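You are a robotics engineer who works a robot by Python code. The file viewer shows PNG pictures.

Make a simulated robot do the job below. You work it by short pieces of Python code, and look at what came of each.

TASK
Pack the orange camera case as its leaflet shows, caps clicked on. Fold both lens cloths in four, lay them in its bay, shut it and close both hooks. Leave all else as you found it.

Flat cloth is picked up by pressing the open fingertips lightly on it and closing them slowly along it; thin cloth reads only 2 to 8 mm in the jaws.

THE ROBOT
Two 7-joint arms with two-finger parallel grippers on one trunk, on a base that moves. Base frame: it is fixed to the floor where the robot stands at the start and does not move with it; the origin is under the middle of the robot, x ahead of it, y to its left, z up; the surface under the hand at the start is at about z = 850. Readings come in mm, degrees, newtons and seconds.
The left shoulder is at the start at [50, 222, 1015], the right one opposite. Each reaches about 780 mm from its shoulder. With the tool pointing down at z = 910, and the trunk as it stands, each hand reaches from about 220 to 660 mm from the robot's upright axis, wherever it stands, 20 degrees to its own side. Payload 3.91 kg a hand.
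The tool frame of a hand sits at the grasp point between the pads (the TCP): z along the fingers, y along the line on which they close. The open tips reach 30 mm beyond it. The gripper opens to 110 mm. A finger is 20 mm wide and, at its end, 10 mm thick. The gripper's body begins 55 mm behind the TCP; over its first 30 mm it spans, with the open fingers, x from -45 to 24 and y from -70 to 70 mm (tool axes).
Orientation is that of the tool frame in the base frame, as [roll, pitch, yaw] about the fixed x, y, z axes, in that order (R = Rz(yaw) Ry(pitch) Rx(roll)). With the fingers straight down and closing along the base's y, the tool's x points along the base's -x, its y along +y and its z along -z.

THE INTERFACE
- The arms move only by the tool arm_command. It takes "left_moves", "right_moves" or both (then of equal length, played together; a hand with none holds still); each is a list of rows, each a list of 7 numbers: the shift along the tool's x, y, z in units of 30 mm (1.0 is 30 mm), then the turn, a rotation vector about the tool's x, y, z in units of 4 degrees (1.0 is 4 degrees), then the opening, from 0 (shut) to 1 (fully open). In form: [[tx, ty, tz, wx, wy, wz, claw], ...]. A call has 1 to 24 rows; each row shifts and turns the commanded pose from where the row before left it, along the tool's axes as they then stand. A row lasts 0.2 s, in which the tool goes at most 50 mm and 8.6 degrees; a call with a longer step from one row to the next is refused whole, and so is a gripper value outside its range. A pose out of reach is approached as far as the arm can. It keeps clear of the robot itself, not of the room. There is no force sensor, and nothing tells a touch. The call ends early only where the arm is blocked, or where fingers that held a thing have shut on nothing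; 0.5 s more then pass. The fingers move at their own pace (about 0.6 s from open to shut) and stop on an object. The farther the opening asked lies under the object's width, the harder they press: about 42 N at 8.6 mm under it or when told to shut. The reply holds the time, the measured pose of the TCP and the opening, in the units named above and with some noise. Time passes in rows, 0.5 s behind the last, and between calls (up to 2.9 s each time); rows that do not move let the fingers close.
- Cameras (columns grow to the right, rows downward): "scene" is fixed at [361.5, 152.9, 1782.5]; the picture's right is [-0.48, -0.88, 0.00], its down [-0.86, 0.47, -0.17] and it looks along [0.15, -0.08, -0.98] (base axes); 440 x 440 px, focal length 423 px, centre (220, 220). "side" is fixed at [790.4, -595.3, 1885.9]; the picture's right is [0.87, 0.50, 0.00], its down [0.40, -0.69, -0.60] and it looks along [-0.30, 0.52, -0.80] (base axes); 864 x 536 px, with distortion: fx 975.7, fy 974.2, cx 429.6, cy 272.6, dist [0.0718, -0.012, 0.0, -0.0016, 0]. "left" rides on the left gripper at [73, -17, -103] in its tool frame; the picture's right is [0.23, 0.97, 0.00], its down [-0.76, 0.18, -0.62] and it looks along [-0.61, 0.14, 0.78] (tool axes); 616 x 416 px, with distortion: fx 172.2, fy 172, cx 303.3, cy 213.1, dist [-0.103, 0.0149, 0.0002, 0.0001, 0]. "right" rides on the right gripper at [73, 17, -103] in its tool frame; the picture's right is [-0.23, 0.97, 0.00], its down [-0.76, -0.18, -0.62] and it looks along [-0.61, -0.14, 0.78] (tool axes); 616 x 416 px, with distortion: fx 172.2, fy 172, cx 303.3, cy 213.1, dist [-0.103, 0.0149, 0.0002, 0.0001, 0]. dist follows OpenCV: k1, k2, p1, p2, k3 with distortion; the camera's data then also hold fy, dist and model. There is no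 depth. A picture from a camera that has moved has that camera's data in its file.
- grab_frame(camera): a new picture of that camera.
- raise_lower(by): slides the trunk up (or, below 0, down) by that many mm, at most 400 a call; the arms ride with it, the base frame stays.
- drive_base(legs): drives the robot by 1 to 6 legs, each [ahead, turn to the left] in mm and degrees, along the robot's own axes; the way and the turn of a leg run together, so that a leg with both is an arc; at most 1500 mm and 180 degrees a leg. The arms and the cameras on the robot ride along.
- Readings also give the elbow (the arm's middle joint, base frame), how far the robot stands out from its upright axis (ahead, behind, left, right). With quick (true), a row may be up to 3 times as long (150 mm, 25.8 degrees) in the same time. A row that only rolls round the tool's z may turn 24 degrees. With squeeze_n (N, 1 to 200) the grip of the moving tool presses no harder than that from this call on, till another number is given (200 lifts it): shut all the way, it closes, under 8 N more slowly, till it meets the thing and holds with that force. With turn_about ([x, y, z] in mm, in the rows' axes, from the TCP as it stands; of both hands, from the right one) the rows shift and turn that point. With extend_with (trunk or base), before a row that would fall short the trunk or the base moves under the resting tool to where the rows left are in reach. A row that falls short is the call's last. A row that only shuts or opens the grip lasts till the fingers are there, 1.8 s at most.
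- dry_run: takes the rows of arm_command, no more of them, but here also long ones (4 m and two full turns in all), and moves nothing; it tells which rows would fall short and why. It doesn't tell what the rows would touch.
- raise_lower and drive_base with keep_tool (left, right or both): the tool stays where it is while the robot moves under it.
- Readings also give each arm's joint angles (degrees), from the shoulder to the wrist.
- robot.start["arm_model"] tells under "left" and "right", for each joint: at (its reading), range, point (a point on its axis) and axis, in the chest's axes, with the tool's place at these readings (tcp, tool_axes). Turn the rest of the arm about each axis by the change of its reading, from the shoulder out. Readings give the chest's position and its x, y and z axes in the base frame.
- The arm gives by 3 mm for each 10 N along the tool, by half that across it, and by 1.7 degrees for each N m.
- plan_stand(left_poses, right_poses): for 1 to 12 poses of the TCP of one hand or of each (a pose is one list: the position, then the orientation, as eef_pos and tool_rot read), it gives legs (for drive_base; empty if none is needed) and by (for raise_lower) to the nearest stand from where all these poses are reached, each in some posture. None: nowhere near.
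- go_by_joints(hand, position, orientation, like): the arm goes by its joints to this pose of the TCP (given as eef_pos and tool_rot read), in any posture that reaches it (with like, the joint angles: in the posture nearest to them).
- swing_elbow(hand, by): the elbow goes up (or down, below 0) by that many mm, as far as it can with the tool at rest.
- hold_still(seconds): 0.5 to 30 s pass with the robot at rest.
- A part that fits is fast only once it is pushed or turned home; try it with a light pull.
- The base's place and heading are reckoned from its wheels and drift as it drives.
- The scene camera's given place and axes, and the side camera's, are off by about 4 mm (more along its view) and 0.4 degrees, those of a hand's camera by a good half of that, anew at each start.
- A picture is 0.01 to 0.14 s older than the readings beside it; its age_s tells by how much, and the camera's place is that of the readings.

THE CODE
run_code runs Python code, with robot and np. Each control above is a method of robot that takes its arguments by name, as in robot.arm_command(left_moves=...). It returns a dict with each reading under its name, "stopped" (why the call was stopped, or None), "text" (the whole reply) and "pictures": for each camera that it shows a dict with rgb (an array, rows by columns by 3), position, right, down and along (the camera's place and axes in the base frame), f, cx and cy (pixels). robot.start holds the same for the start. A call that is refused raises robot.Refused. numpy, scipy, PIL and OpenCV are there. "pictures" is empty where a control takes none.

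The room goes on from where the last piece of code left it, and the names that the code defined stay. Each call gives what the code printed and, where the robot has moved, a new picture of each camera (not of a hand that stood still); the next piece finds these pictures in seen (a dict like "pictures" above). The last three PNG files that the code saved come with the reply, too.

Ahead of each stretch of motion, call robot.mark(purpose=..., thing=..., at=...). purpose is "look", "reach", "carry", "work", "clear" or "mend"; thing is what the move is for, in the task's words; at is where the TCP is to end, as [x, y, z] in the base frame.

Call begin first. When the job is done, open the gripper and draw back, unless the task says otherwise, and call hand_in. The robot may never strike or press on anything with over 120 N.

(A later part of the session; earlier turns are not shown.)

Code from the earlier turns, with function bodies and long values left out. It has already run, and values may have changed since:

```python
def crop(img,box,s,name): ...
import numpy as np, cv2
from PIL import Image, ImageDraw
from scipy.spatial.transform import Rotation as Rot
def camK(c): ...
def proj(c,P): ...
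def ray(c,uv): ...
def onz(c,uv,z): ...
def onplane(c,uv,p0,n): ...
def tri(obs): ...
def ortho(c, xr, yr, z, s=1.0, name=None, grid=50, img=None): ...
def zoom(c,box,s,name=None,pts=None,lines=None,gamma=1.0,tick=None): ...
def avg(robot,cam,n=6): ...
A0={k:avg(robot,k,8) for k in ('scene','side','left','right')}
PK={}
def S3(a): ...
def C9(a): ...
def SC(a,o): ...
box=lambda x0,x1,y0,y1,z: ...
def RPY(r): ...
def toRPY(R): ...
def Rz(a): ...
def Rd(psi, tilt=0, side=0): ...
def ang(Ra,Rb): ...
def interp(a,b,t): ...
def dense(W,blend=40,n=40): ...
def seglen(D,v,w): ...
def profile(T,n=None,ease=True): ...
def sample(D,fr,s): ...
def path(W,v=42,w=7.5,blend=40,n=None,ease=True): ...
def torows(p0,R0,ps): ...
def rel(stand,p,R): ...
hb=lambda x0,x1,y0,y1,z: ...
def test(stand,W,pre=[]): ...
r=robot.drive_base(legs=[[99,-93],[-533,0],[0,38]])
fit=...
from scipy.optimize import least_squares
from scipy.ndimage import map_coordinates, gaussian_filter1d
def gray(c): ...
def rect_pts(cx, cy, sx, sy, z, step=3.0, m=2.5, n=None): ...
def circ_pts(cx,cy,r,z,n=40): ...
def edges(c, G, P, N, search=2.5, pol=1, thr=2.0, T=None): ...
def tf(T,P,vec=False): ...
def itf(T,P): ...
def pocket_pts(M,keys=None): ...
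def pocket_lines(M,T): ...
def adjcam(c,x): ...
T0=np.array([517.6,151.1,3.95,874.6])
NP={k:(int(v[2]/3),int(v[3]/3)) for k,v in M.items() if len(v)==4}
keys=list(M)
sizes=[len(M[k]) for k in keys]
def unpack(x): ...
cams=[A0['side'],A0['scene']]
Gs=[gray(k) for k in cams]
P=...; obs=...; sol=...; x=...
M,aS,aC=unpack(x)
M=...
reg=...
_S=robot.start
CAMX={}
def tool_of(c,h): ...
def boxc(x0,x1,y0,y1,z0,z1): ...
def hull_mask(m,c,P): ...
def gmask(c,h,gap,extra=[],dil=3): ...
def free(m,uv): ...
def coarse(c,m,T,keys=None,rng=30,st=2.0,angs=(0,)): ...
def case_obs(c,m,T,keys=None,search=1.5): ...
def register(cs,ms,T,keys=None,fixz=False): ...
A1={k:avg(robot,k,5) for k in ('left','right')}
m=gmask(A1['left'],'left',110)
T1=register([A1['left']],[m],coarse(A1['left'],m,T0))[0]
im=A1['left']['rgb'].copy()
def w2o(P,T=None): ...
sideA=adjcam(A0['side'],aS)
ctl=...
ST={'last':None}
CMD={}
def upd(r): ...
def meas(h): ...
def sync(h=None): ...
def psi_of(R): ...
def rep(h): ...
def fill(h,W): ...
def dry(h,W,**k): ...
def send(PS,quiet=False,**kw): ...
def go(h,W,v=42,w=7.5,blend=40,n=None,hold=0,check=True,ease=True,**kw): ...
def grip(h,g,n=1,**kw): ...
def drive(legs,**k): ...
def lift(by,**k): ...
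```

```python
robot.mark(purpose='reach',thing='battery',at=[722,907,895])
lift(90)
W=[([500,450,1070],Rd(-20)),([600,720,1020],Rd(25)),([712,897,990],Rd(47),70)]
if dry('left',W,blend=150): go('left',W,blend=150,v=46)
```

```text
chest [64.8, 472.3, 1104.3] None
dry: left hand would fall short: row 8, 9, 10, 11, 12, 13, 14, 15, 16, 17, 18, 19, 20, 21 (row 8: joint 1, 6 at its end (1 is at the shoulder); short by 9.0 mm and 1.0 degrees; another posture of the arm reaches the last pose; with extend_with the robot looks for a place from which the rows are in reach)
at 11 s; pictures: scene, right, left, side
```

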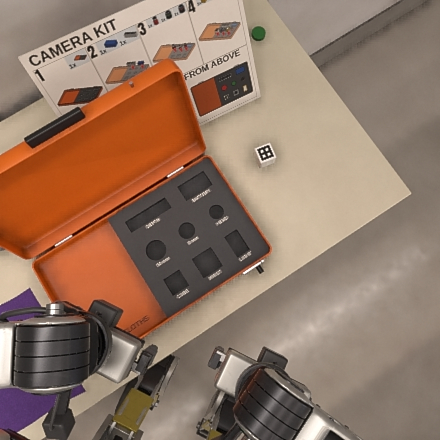

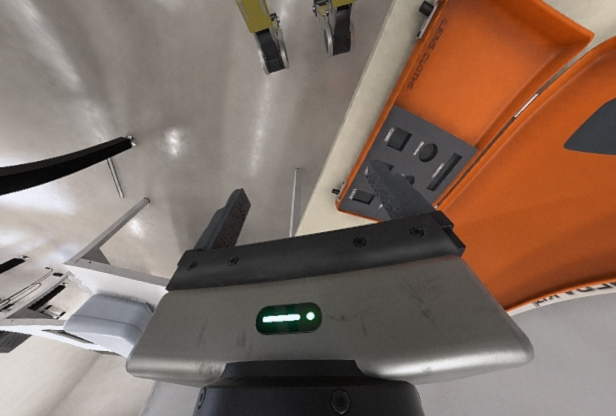

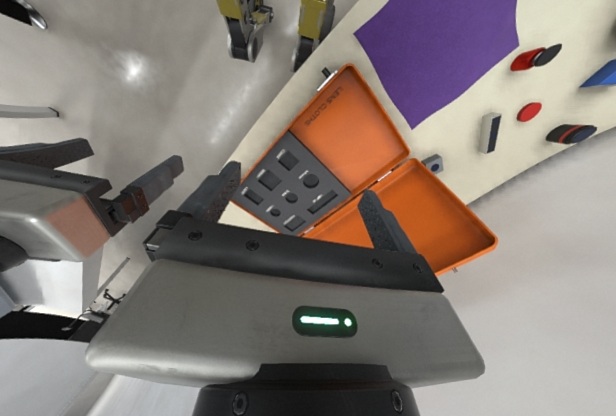

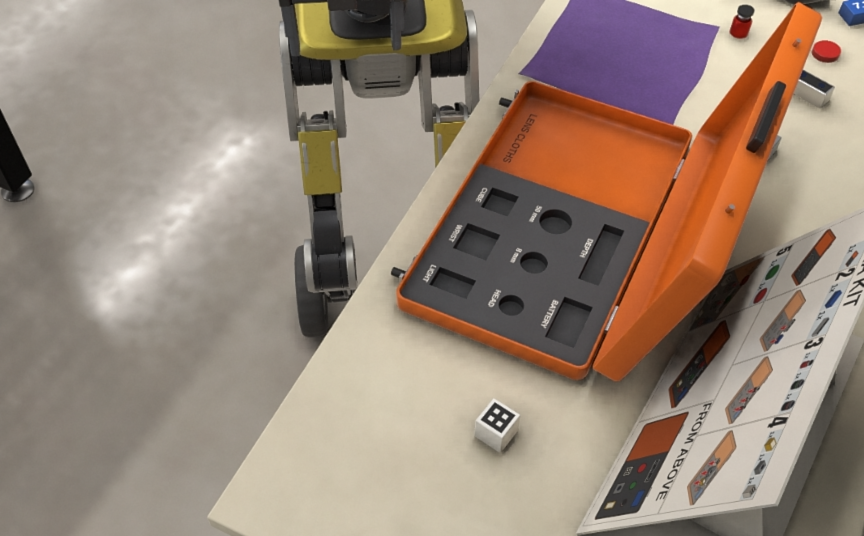

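```python
A2={k:avg(robot,k,4) for k in ('left',)}
for W in ([([540,400,1030],Rd(-30)),([600,700,1000],Rd(25)),([712,897,990],Rd(47),70)],
          [([530,360,1010],Rd(-30)),([570,560,990],Rd(0)),([712,897,990],Rd(47),70)],
          [([550,400,1030],Rd(-30,15)),([620,650,1000],Rd(15,15)),([712,897,990],Rd(47),70)]):
    dry('left',W,blend=100)
```

```text
dry: every row is in reach
dry: every row is in reach
dry: every row is in reach
at 11 s; pictures: scene, side
```

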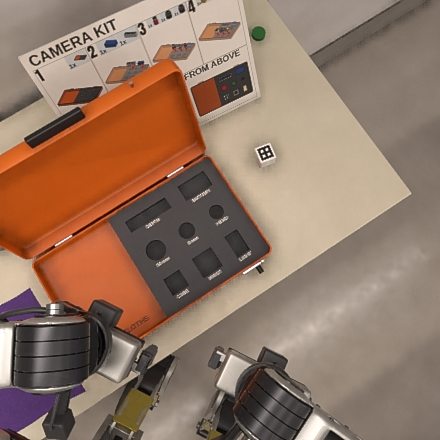

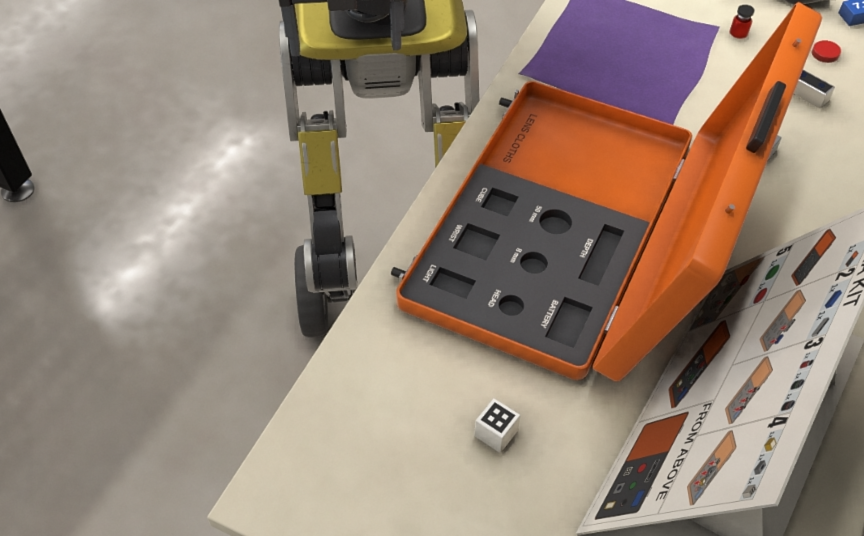

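```python
W=[([540,400,1030],Rd(-30)),([600,700,1000],Rd(25)),([712,897,990],Rd(47),70)]
go('left',W,blend=100,v=46)
B1=avg(robot,'left',5)
ortho(B1,(250,1000),(450,1200),850,1.6,'a.png')
```

```text
left t 15.1 pos [712.  896.9 990.4] d [ 0.  -0.1  0.4] dang 0.22 psi 46.8 gap 69.9 q [ 72 114 -71  45  93 -97  33] elbow [ 440.  809. 1144.] chest z 1105.8
at 15 s; pictures: scene, left, side, a.png
```

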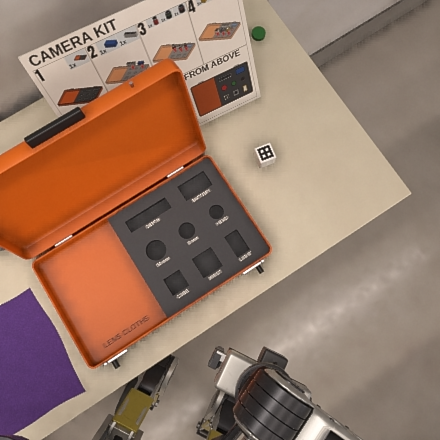

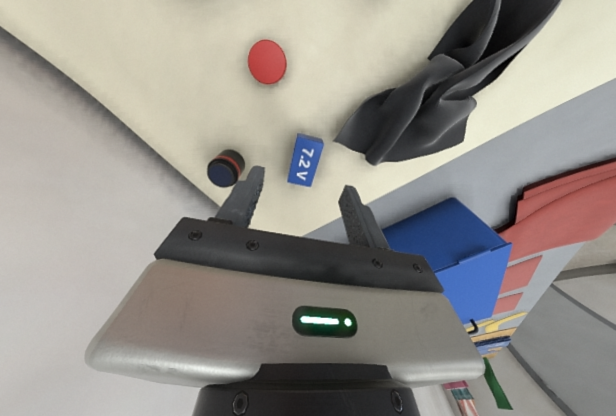

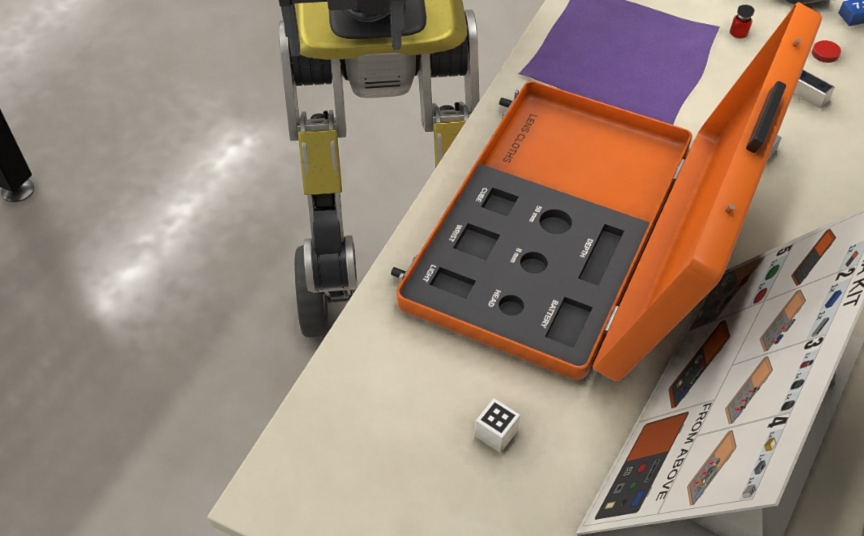

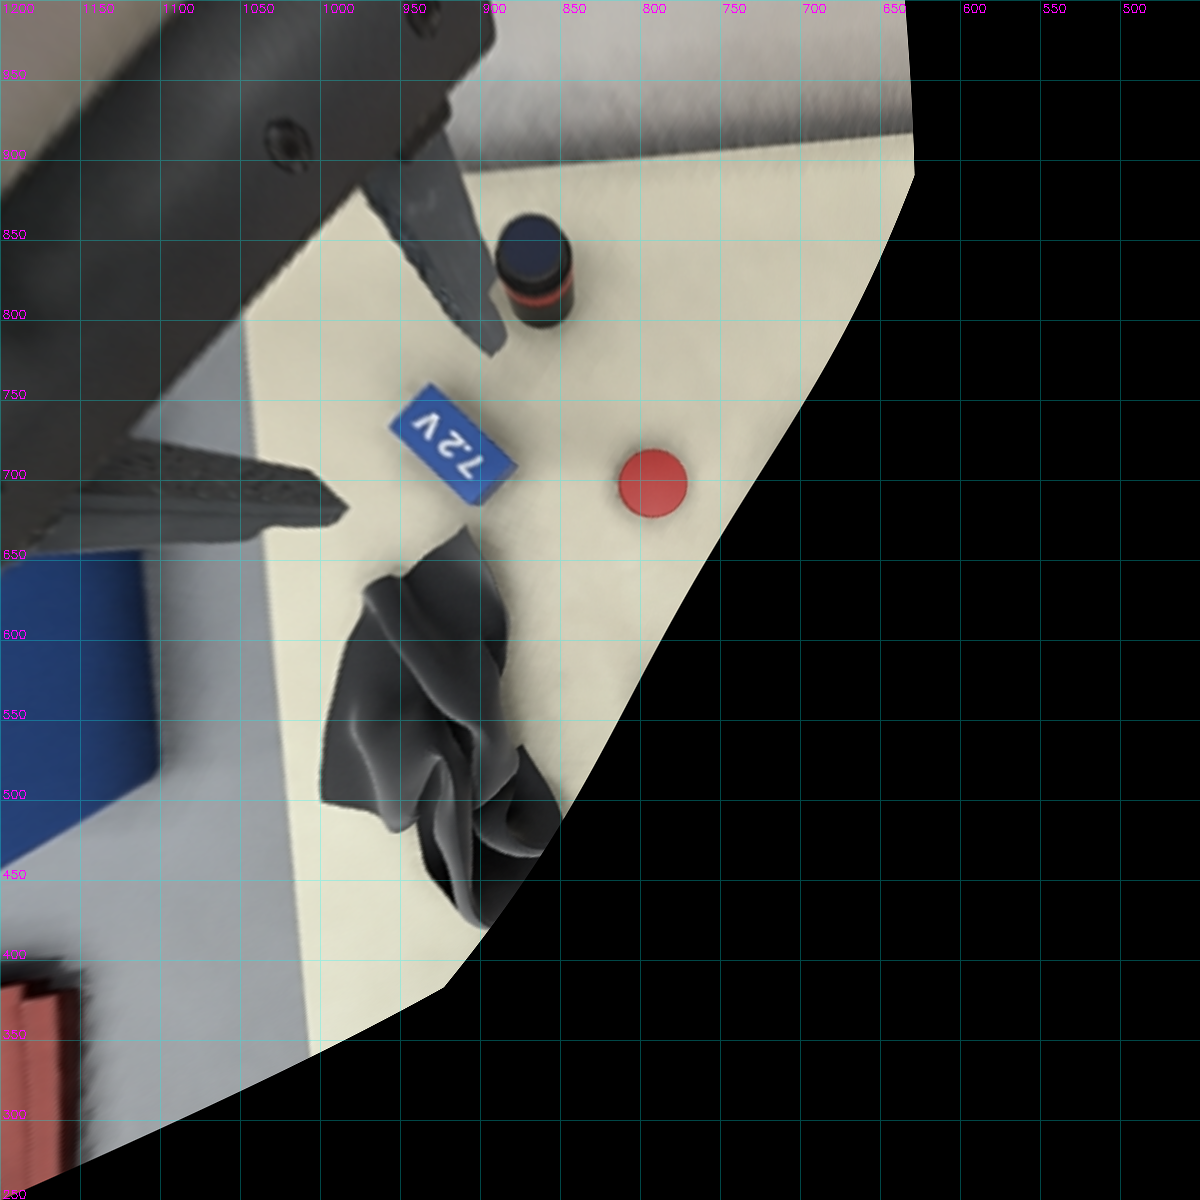

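```python
obj = r'''
def box_edges(T,sx,sy,h):
    # T=[x,y,ang,ztop]; returns list of (a,b,face1 normal,face2 normal)
    E=[]
    for sg in (-1,1):
        for z,nz in ((0,1),(-h,-1)):
            E.append(([-sx/2,sg*sy/2,z],[sx/2,sg*sy/2,z],[0,sg,0],[0,0,nz]));E.append(([sg*sx/2,-sy/2,z],[sg*sx/2,sy/2,z],[sg,0,0],[0,0,nz]))
        for s2 in (-1,1): E.append(([sg*sx/2,s2*sy/2,0],[sg*sx/2,s2*sy/2,-h],[sg,0,0],[0,s2,0]))
    return [(tf(T,a),tf(T,b),tf(T,n,True),tf(T,m,True)) for a,b,n,m in E]
def box_vis(c,T,sx,sy,h):
    t=np.array(c['position']);o=[]
    for i,(a,b,n,m) in enumerate(box_edges(T,sx,sy,h)):
        k=int((t-a)@n>0)+int((t-a)@m>0)
        if k:o.append((i,k))
    return o
def box_pts(T,sx,sy,h,idx,n=10):
    E=box_edges(T,sx,sy,h);P=[];N=[];Tn=[]
    for i in idx:
        a,b,n1,n2=E[i];L=np.linalg.norm(b-a)
        for t in np.linspace(3/L,1-3/L,n): P.append(a+(b-a)*t);N.append((n1+n2)/2**.5);Tn.append((b-a)/L)
    return np.array(P),np.array(N),np.array(Tn)
def box_lines(c,x):
    E=box_edges(x[:4],*x[4:7]);return [[E[i][0],E[i][1]] for i,k in box_vis(c,x[:4],*x[4:7])]
def fit_box(cs,Gs,ms,x,sig,search=(4,2.5,1.5,1.2),inner=True,thr=3,pol=0):
    # x=[x,y,ang,ztop,sx,sy,h]; sig = prior widths
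    x=np.array(x,float);x0=x.copy();sig=np.array(sig,float)
    for se in search:
        ob=[]
        for c,G,m in zip(cs,Gs,ms):
            idx=[i for i,k in box_vis(c,x[:4],*x[4:7]) if k==1 or (inner and se<=1.5)]
            P,N,Tn=box_pts(x[:4],*x[4:7],idx);q,n,ok,st=edges(c,G,P,N,se,pol if not(inner and se<=1.5) else 0,thr,Tn)
            if m is not None: ok&=free(m,q)
            ob.append((c,idx,q,n,ok))
        f=lambda x:np.r_[np.concatenate([(((proj(c,box_pts(x[:4],*x[4:7],idx)[0])-q)*n).sum(1))[ok]/0.3 for c,idx,q,n,ok in ob]),0*x]
        def g(x):
            r=f(x)[:-7];r=np.sign(r)*np.sqrt(np.log1p(r*r)) if se<=2.5 else np.sign(r)*np.sqrt(2*(np.sqrt(1+r*r)-1))
            return np.r_[r,(x-x0)/sig]
        sol=least_squares(g,x);x=sol.x
    print('box',x,'med px %.2f'%(np.median(np.abs(f(x)[:-7]))*0.3),'n',len(sol.fun)-7)
    return x
def around(c,p,r=45):
    u=proj(c,p);return (int(u[0]-r),int(u[1]-r*0.8),int(u[0]+r),int(u[1]+r*0.8))
'''
open('obj.py','w').write(obj);exec(obj)
G=B1['rgb'][...,0].astype(np.float32)
xb=fit_box([B1],[G],[gmask(B1,'left',70)],[716,912,47,876,64,34,26],[20,20,20,10,0.05,0.05,10],inner=False)
zoom(B1,around(B1,[xb[0],xb[1],870],50),8,'a.png',lines=box_lines(B1,xb))
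zoom(B1,(320,0,580,180),5,'b.png',gamma=0.6)
```

```text
box [718.05 910.2   46.1  874.7   63.99  34.02  22.76] med px 0.10 n 60
at 15 s; pictures: a.png, b.png
```

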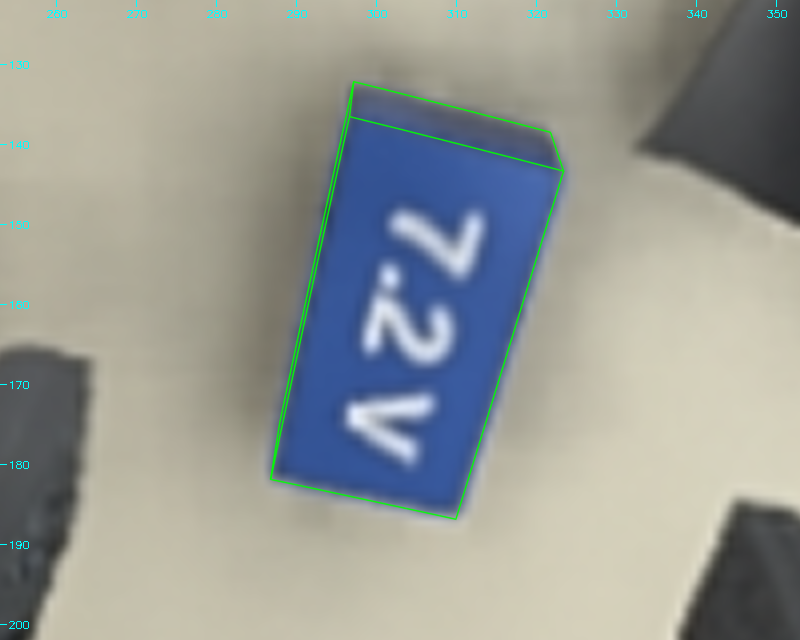

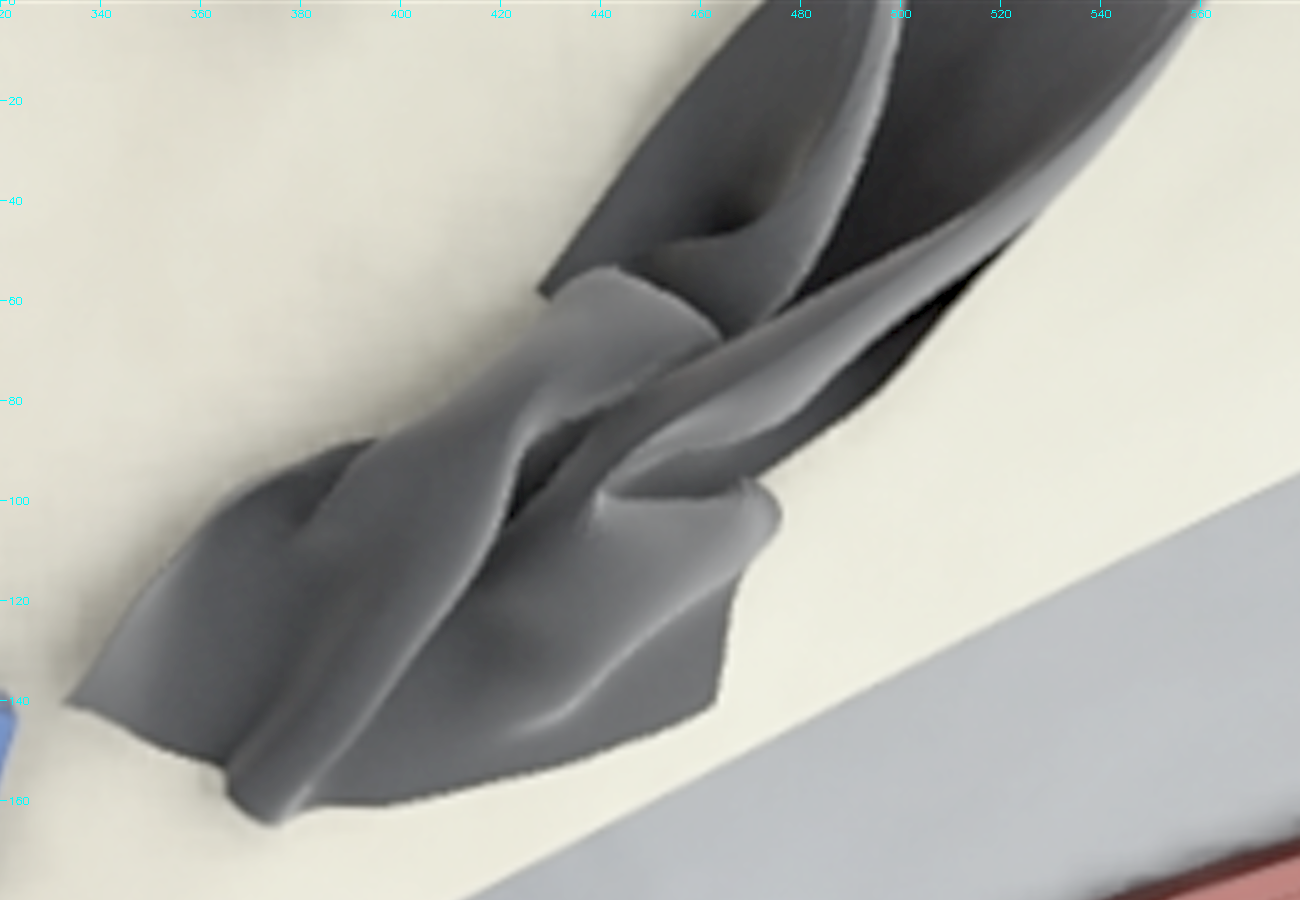

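```python
G=gray(sideA);DEP={}
for k,v in M.items():
    best=[]
    for d in np.arange(4,22,0.25):
        if len(v)==4: P=np.array([[v[0]+t,v[1]+v[3]/2,-d] for t in np.linspace(-v[2]/4,v[2]/3,8)])
        else: P=np.array([[v[0]+v[2]*np.cos(a),v[1]+v[2]*np.sin(a),-d] for a in np.radians(np.linspace(85,135,8))])
        u1=proj(sideA,tf(T0,P+[0,0,-1]));u2=proj(sideA,tf(T0,P+[0,0,1]))
        best.append(((map_coordinates(G,u1.T[::-1],order=3)-map_coordinates(G,u2.T[::-1],order=3)).mean(),d))
    DEP[k]=max(best)[1]
print(DEP)
p,R=tool_of(B1,'left')
L=[]
for sg in (-1,1):
    L.append(np.array([[10,sg*35,-30],[10,sg*35,30],[-10,sg*35,30],[-10,sg*35,-30]])@R.T+p)
    L.append(np.array([[10,sg*35,30],[10,sg*45,30],[10,sg*45,0]])@R.T+p)
zoom(B1,(210,150,400,255),7,'a.png',lines=L,gamma=0.7)
```

```text
{'cube': np.float64(14.25), 'wrist': np.float64(12.5), 'light': np.float64(12.5), 'depth': np.float64(13.25), 'batt': np.float64(11.75), 'l50': np.float64(16.25), 'l8': np.float64(14.75), 'head': np.float64(14.0)}
at 15 s; pictures: a.png
```

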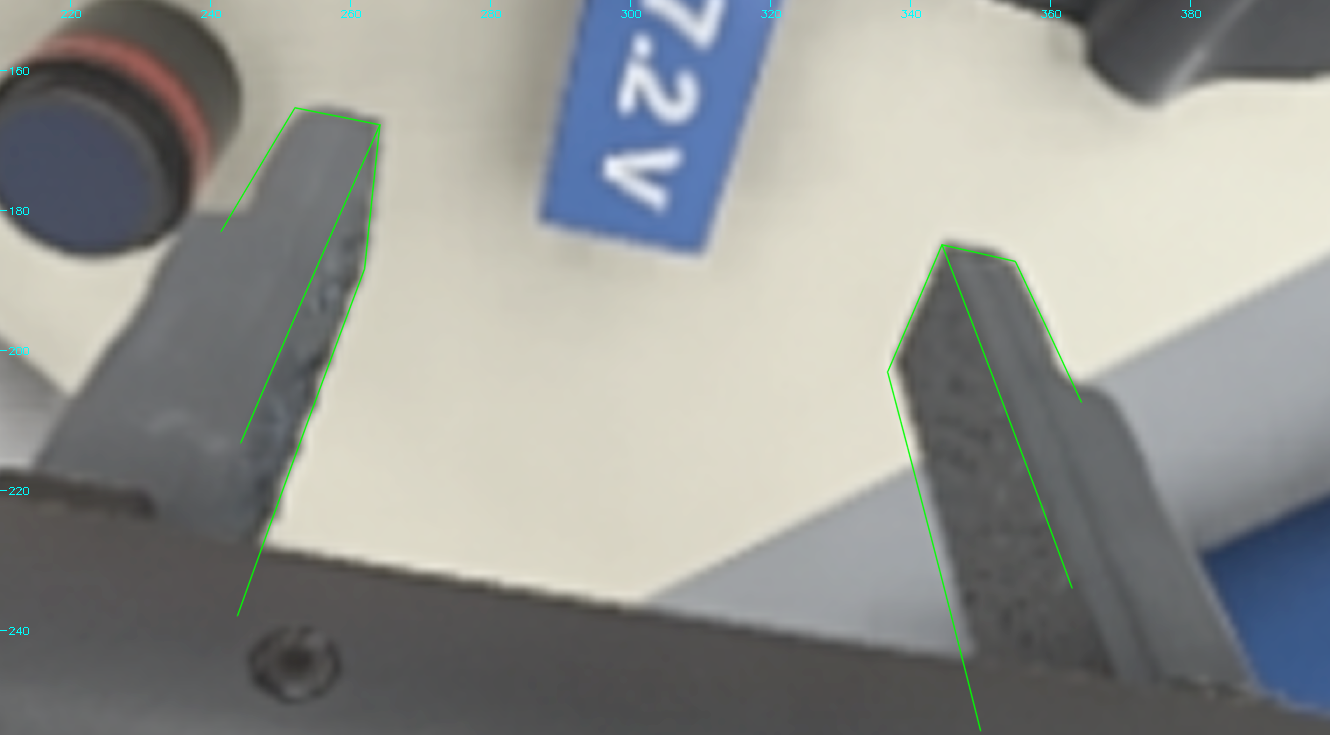

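```python
go('left',[([xb[0],xb[1],935],Rd(xb[2]),56),([xb[0],xb[1],893.5],None,56)],v=30,blend=30)
B2=avg(robot,'left',3)
xb2=fit_box([B2],[B2['rgb'][...,0].astype(np.float32)],[gmask(B2,'left',56)],xb,[5,5,5,5,0.05,0.05,5],inner=False)
zoom(B2,around(B2,[xb[0],xb[1],870],80),6,'a.png',lines=box_lines(B2,xb2))
if np.abs(xb2[:3]-xb[:3]).max()<3: grip('left',24)
```

```text
left t 16.5 pos [718.5 909.9 893. ] d [ 0.45 -0.3  -0.5 ] dang 0.14 psi 46.0 gap 57.0 q [ 86 110 -97  40  99 -84  28] elbow [ 452.  804. 1109.] chest z 1105.8 
box [718.06 910.46  46.16 872.57  63.98  34.04  21.88] med px 0.11 n 60
left t 17.1 pos [718.4 910.  893.2] d [ 0.35 -0.2  -0.3 ] dang 0.14 psi 46.0 gap 35.1 q [ 86 110 -97  40  99 -84  28] elbow [ 451.  804. 1109.] chest z 1105.8
at 17 s; pictures: scene, left, side, a.png
```

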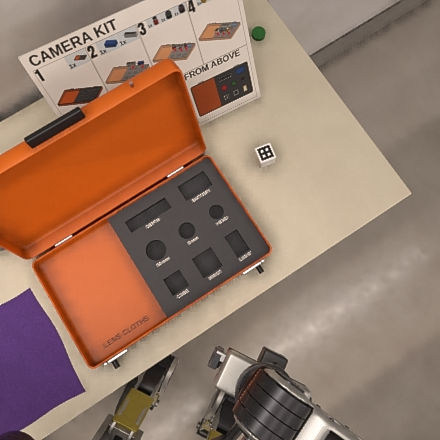

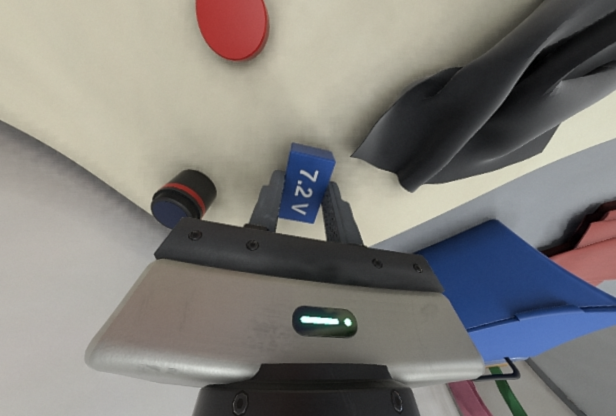

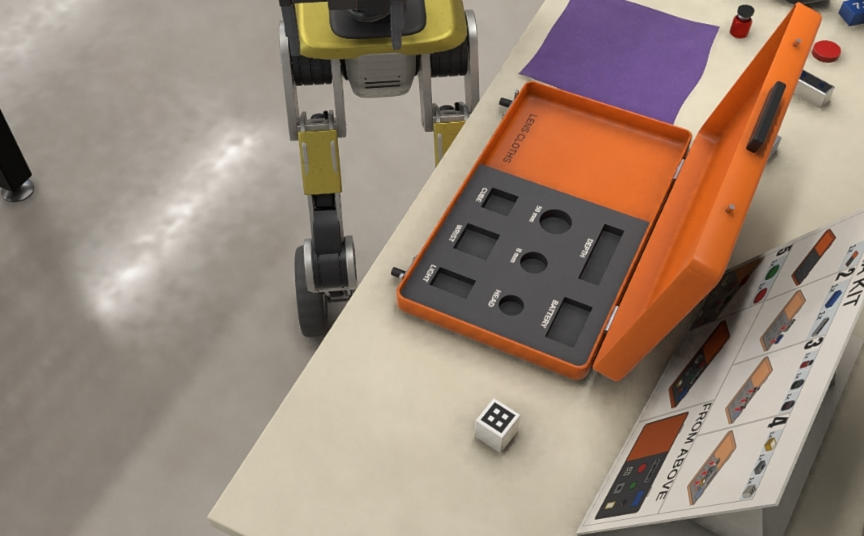

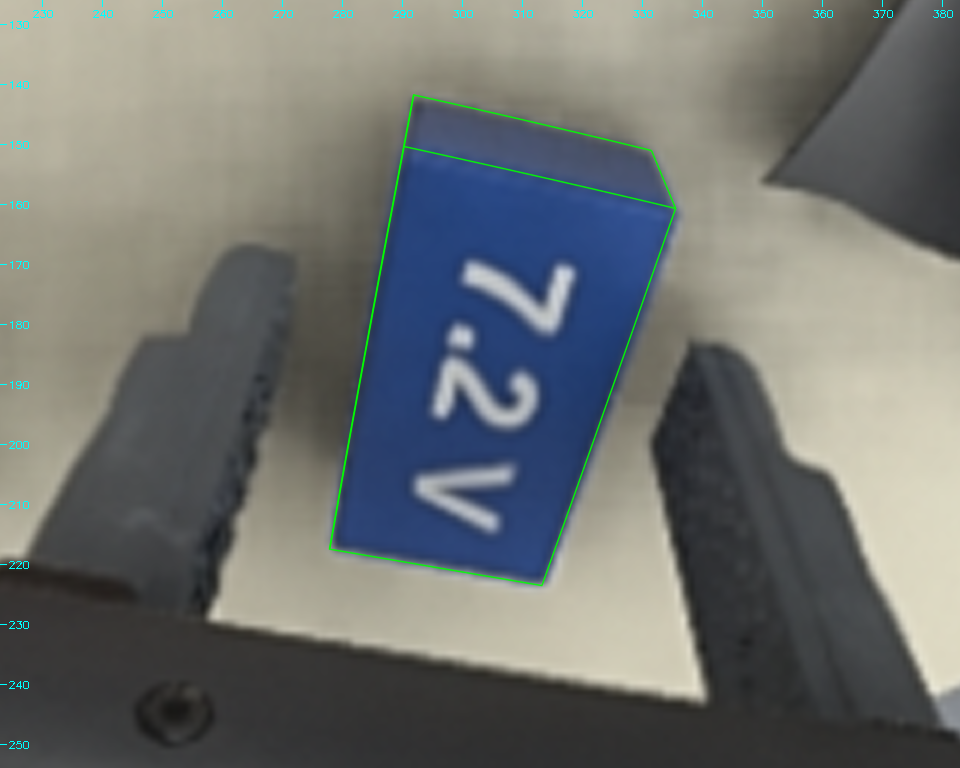

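```python
B3=avg(robot,'left',3)
T1=register([A1['left'],A2['left']],[gmask(A1['left'],'left',110),gmask(A2['left'],'left',110)],T1)[0];print(T1)
pk=tf(T1,[M['batt'][0],M['batt'][1],0])
robot.mark(purpose='carry',thing='battery',at=[float(pk[0]),float(pk[1]),902])
W=[([716,906,980],Rd(46)),([600,720,990],Rd(15)),([540,480,990],Rd(-30)),([560,230,975],Rd(-75)),([pk[0],pk[1],960],Rd(T1[2]-90)),([pk[0],pk[1],936],None)]
go('left',W,blend=70,v=44)
C1=avg(robot,'left',4);C1s=avg(robot,'side',3)
zoom(C1,(150,0,470,260),4,'a.png',lines=pocket_lines(M,T1),gamma=0.7)
```

```text
[498.8  158.36   5.12 870.67]
left t 22.4 pos [583.7 101.4 937. ] d [-0.91  0.46  1.  ] dang 0.24 psi -85.1 gap 35.1 q [ 87  18 -75  43  78 -97  -7] elbow [ 504.  377. 1094.] chest z 1104.8
at 22 s; pictures: scene, left, side, a.png
```

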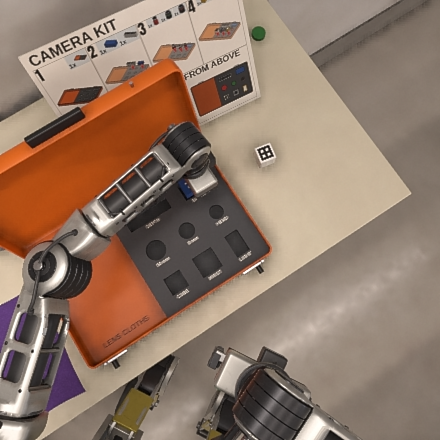

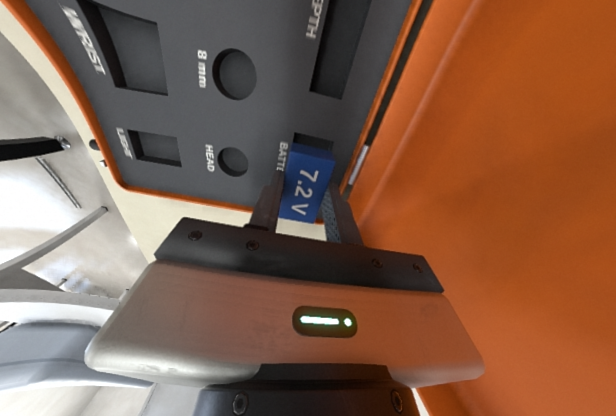

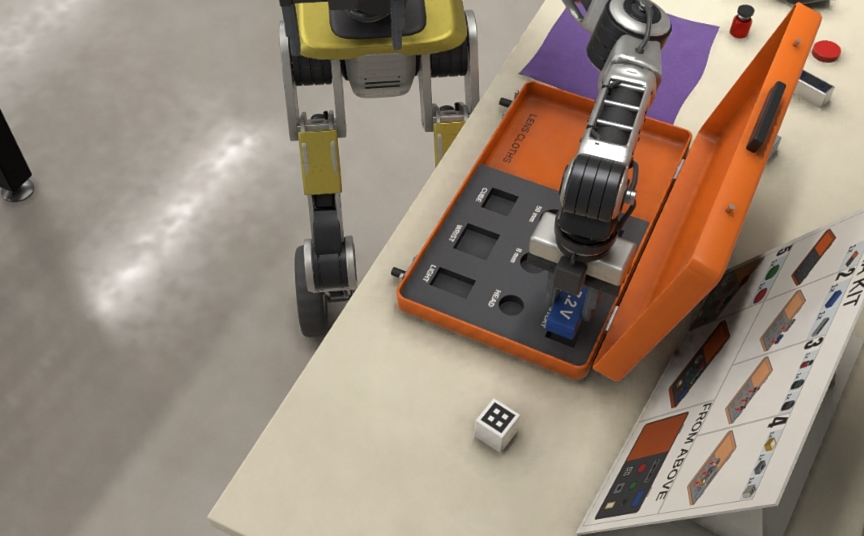

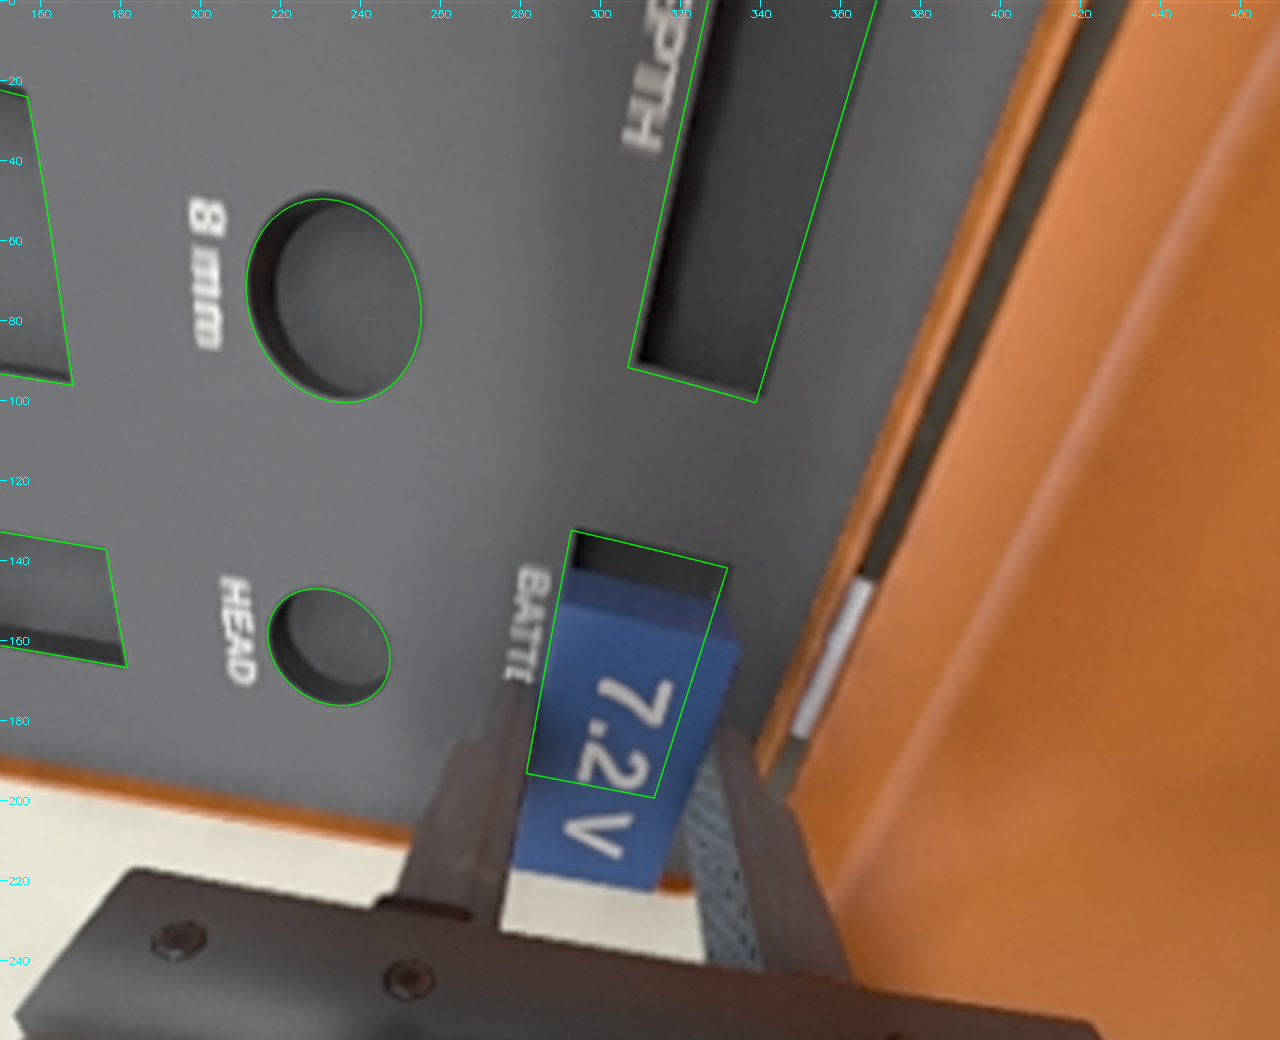

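```python
def blue(c): 
    a=c['rgb'].astype(np.float32);return a[...,2]-a[...,0]
def carry_box(x,cfrom,cto,h='left'):
    p,R=tool_of(cfrom,h);p2,R2=tool_of(cto,h)
    q=R2@R.T@(np.array([x[0],x[1],x[3]])-p)+p2
    return np.array([q[0],q[1],x[2]+psi_of(R2)-psi_of(R),q[2],*x[4:]])
def box_corners(x): return tf(x[:4],boxc(-x[4]/2,x[4]/2,-x[5]/2,x[5]/2,-x[6],0))
xg=carry_box(xb2,B2,C1);print(xg)
xh=fit_box([C1],[blue(C1)],[None],xg,[3,3,3,0.5,0.05,0.05,0.3],inner=False,pol=-1,search=(2.5,1.5,1.2))
m=gmask(C1,'left',35,[box_corners(xh)])
Tc,e,n=register([C1],[m],T1);print(Tc,e,n)
pk=tf(Tc,[M['batt'][0],M['batt'][1],0]);print('pocket',pk,'err',pk[:2]-xh[:2],(Tc[2]-90-xh[2]+180)%360-180)
p,R=tool_of(C1,'left');print(p,CMD['left'][0])
zoom(C1,(200,40,400,240),5,'a.png',lines=pocket_lines(M,Tc)+box_lines(C1,xh),gamma=0.7)
```

```text
[583.54 101.28 -84.89 916.7   63.98  34.04  21.88]
box [583.14 101.17 -84.41 916.5   63.97  34.06  21.82] med px 0.11 n 60
[499.83 159.49   5.19 872.69] 0.11524176598809899 255
pocket [585.71 102.17 872.69] err [2.57 1.  ] -0.40064632054813387
[583.23 101.02 936.99] [584.61 100.94 936.  ]
at 22 s; pictures: a.png
```

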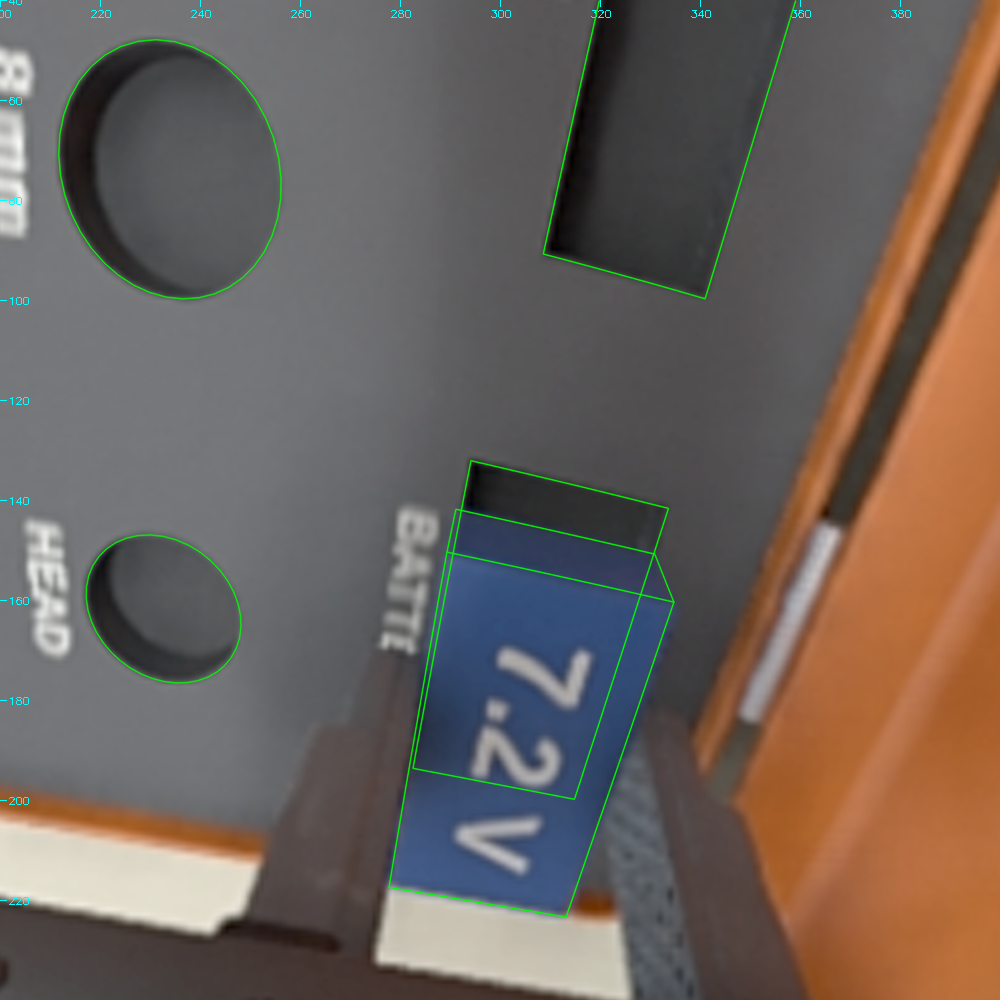

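```python
def seat(h,target,R,zs,v=12,tol=0.8):
    # target: true TCP xy wanted; zs=(just above the rim, seated)
    off=CMD[h][0]-meas(h)[0]
    go(h,[([target[0]+off[0]*0.5,target[1]+off[1]*0.5,zs[0]],R)],v=v,check=False)
    p=tool_of(avg(robot,h,3),h)[0];e=np.array(target[:2])-p[:2];print('err at rim',e)
    c=CMD[h][0].copy();W=[]
    if np.abs(e).max()>tol: c[:2]+=e;W.append(([c[0],c[1],zs[0]-2],R))
    W.append(([c[0],c[1],zs[1]],R))
    go(h,W,v=7,blend=1,check=False)
tg=p[:2]+(pk[:2]-xh[:2])
seat('left',tg,Rd(psi_of(CMD['left'][1])-0.3),(919,903.3))
C2=avg(robot,'left',3)
zoom(C2,(200,60,400,260),5,'a.png',gamma=0.7)
zoom(avg(robot,'side',3),(510,260,630,370),8,'b.png',gamma=0.7)
```

```text
left t 23.4 pos [585.7 101.7 919.8] d [-0.56 -0.09  0.8 ] dang 0.20 psi -85.0 gap 35.1 q [ 85  18 -75  43  77 -96  -8] elbow [ 504.  377. 1086.] chest z 1104.8 
err at rim [0.64 0.81]
left t 24.6 pos [585.7 103.5 916.5] d [-1.2  0.9 13.2] dang 1.22 psi -85.0 gap 35.1 q [ 84  19 -75  45  77 -94  -7] elbow [ 507.  383. 1081.] chest z 1104.9
at 25 s; pictures: scene, left, side, a.png, b.png
```

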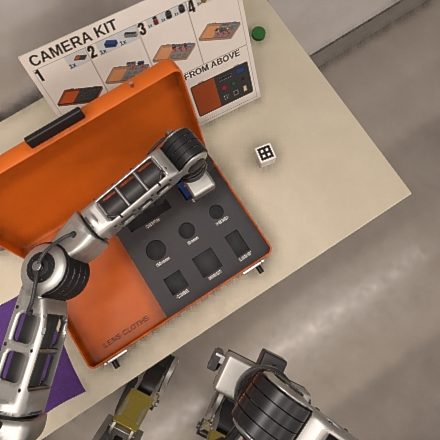

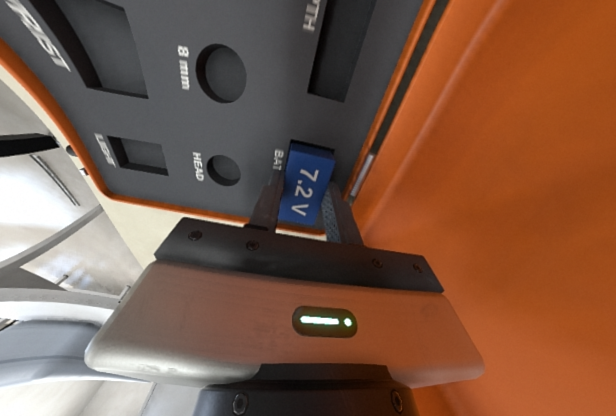

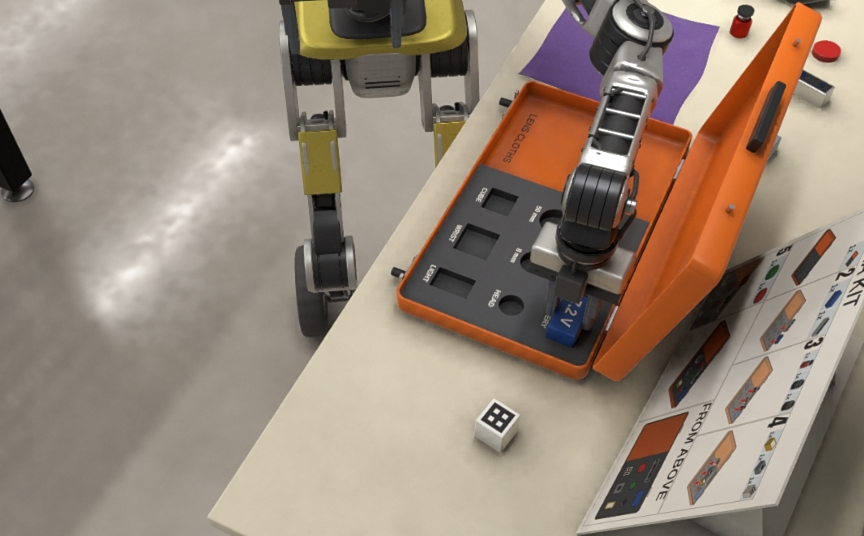

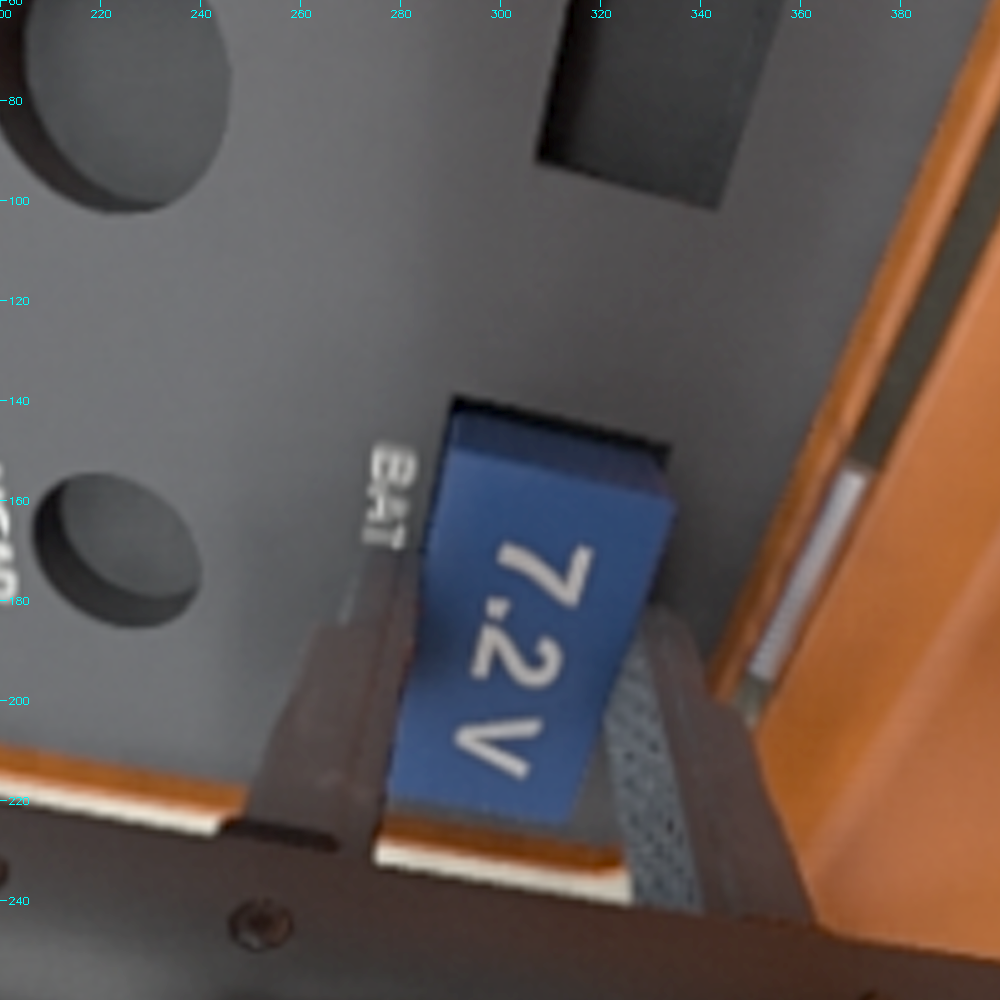

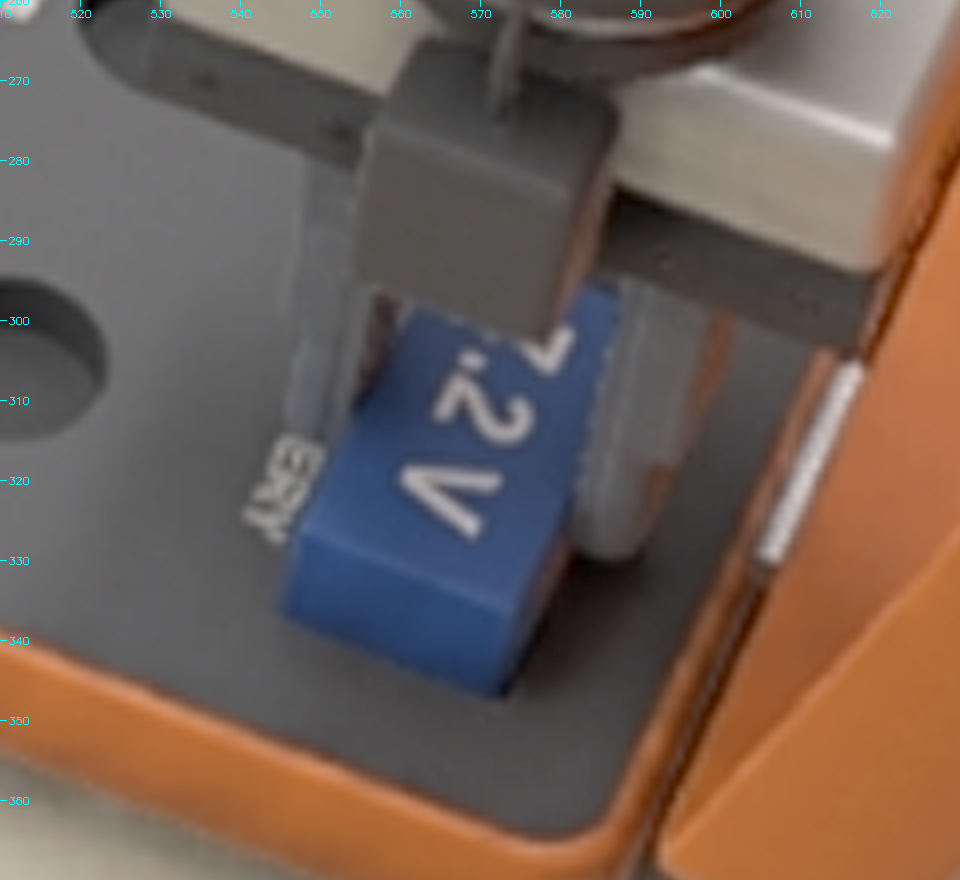

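```python
C2s=avg(robot,'side',3)
robot.mark(purpose='mend',thing='battery',at=[586.,104.,918.])
c0=CMD['left'][0].copy()
go('left',[([c0[0],c0[1],918.5],None)],v=12,check=False)
C3=avg(robot,'left',5);C3s=avg(robot,'side',5)
m=gmask(C3,'left',35,[box_corners(carry_box(xh,C1,C3))])
Tc3,e,n=register([C3],[m],Tc);print(Tc3,e,n)
x3=fit_box([C3],[blue(C3)],[None],carry_box(xh,C1,C3),[3,3,3,3,3,3,3],inner=False,pol=-1,search=(2.5,1.5,1.2))
zoom(C3,(255,125,355,235),10,'a.png',gamma=0.6)
zoom(C3,(255,125,355,235),10,'b.png',lines=pocket_lines(M,Tc3)+box_lines(C3,x3),gamma=0.6)
sA=adjcam(C3s,aS)
zoom(sA,(525,285,605,360),12,'c.png',lines=pocket_lines(M,T0),gamma=0.6)
```

```text
left t 25.6 pos [586.1 103.  918.4] d [-0.8  0.4 -0.1] dang 0.20 psi -85.0 gap 35.1 q [ 85  18 -75  44  77 -96  -8] elbow [ 505.   377.9 1083.9] chest z 1104.6 
[499.85 159.6    5.17 872.76] 0.11289616685302056 226
box [585.47 101.98 -84.09 899.1   65.25  34.3   22.09] med px 0.19 n 60
at 26 s; pictures: scene, side, a.png, b.png, c.png
```

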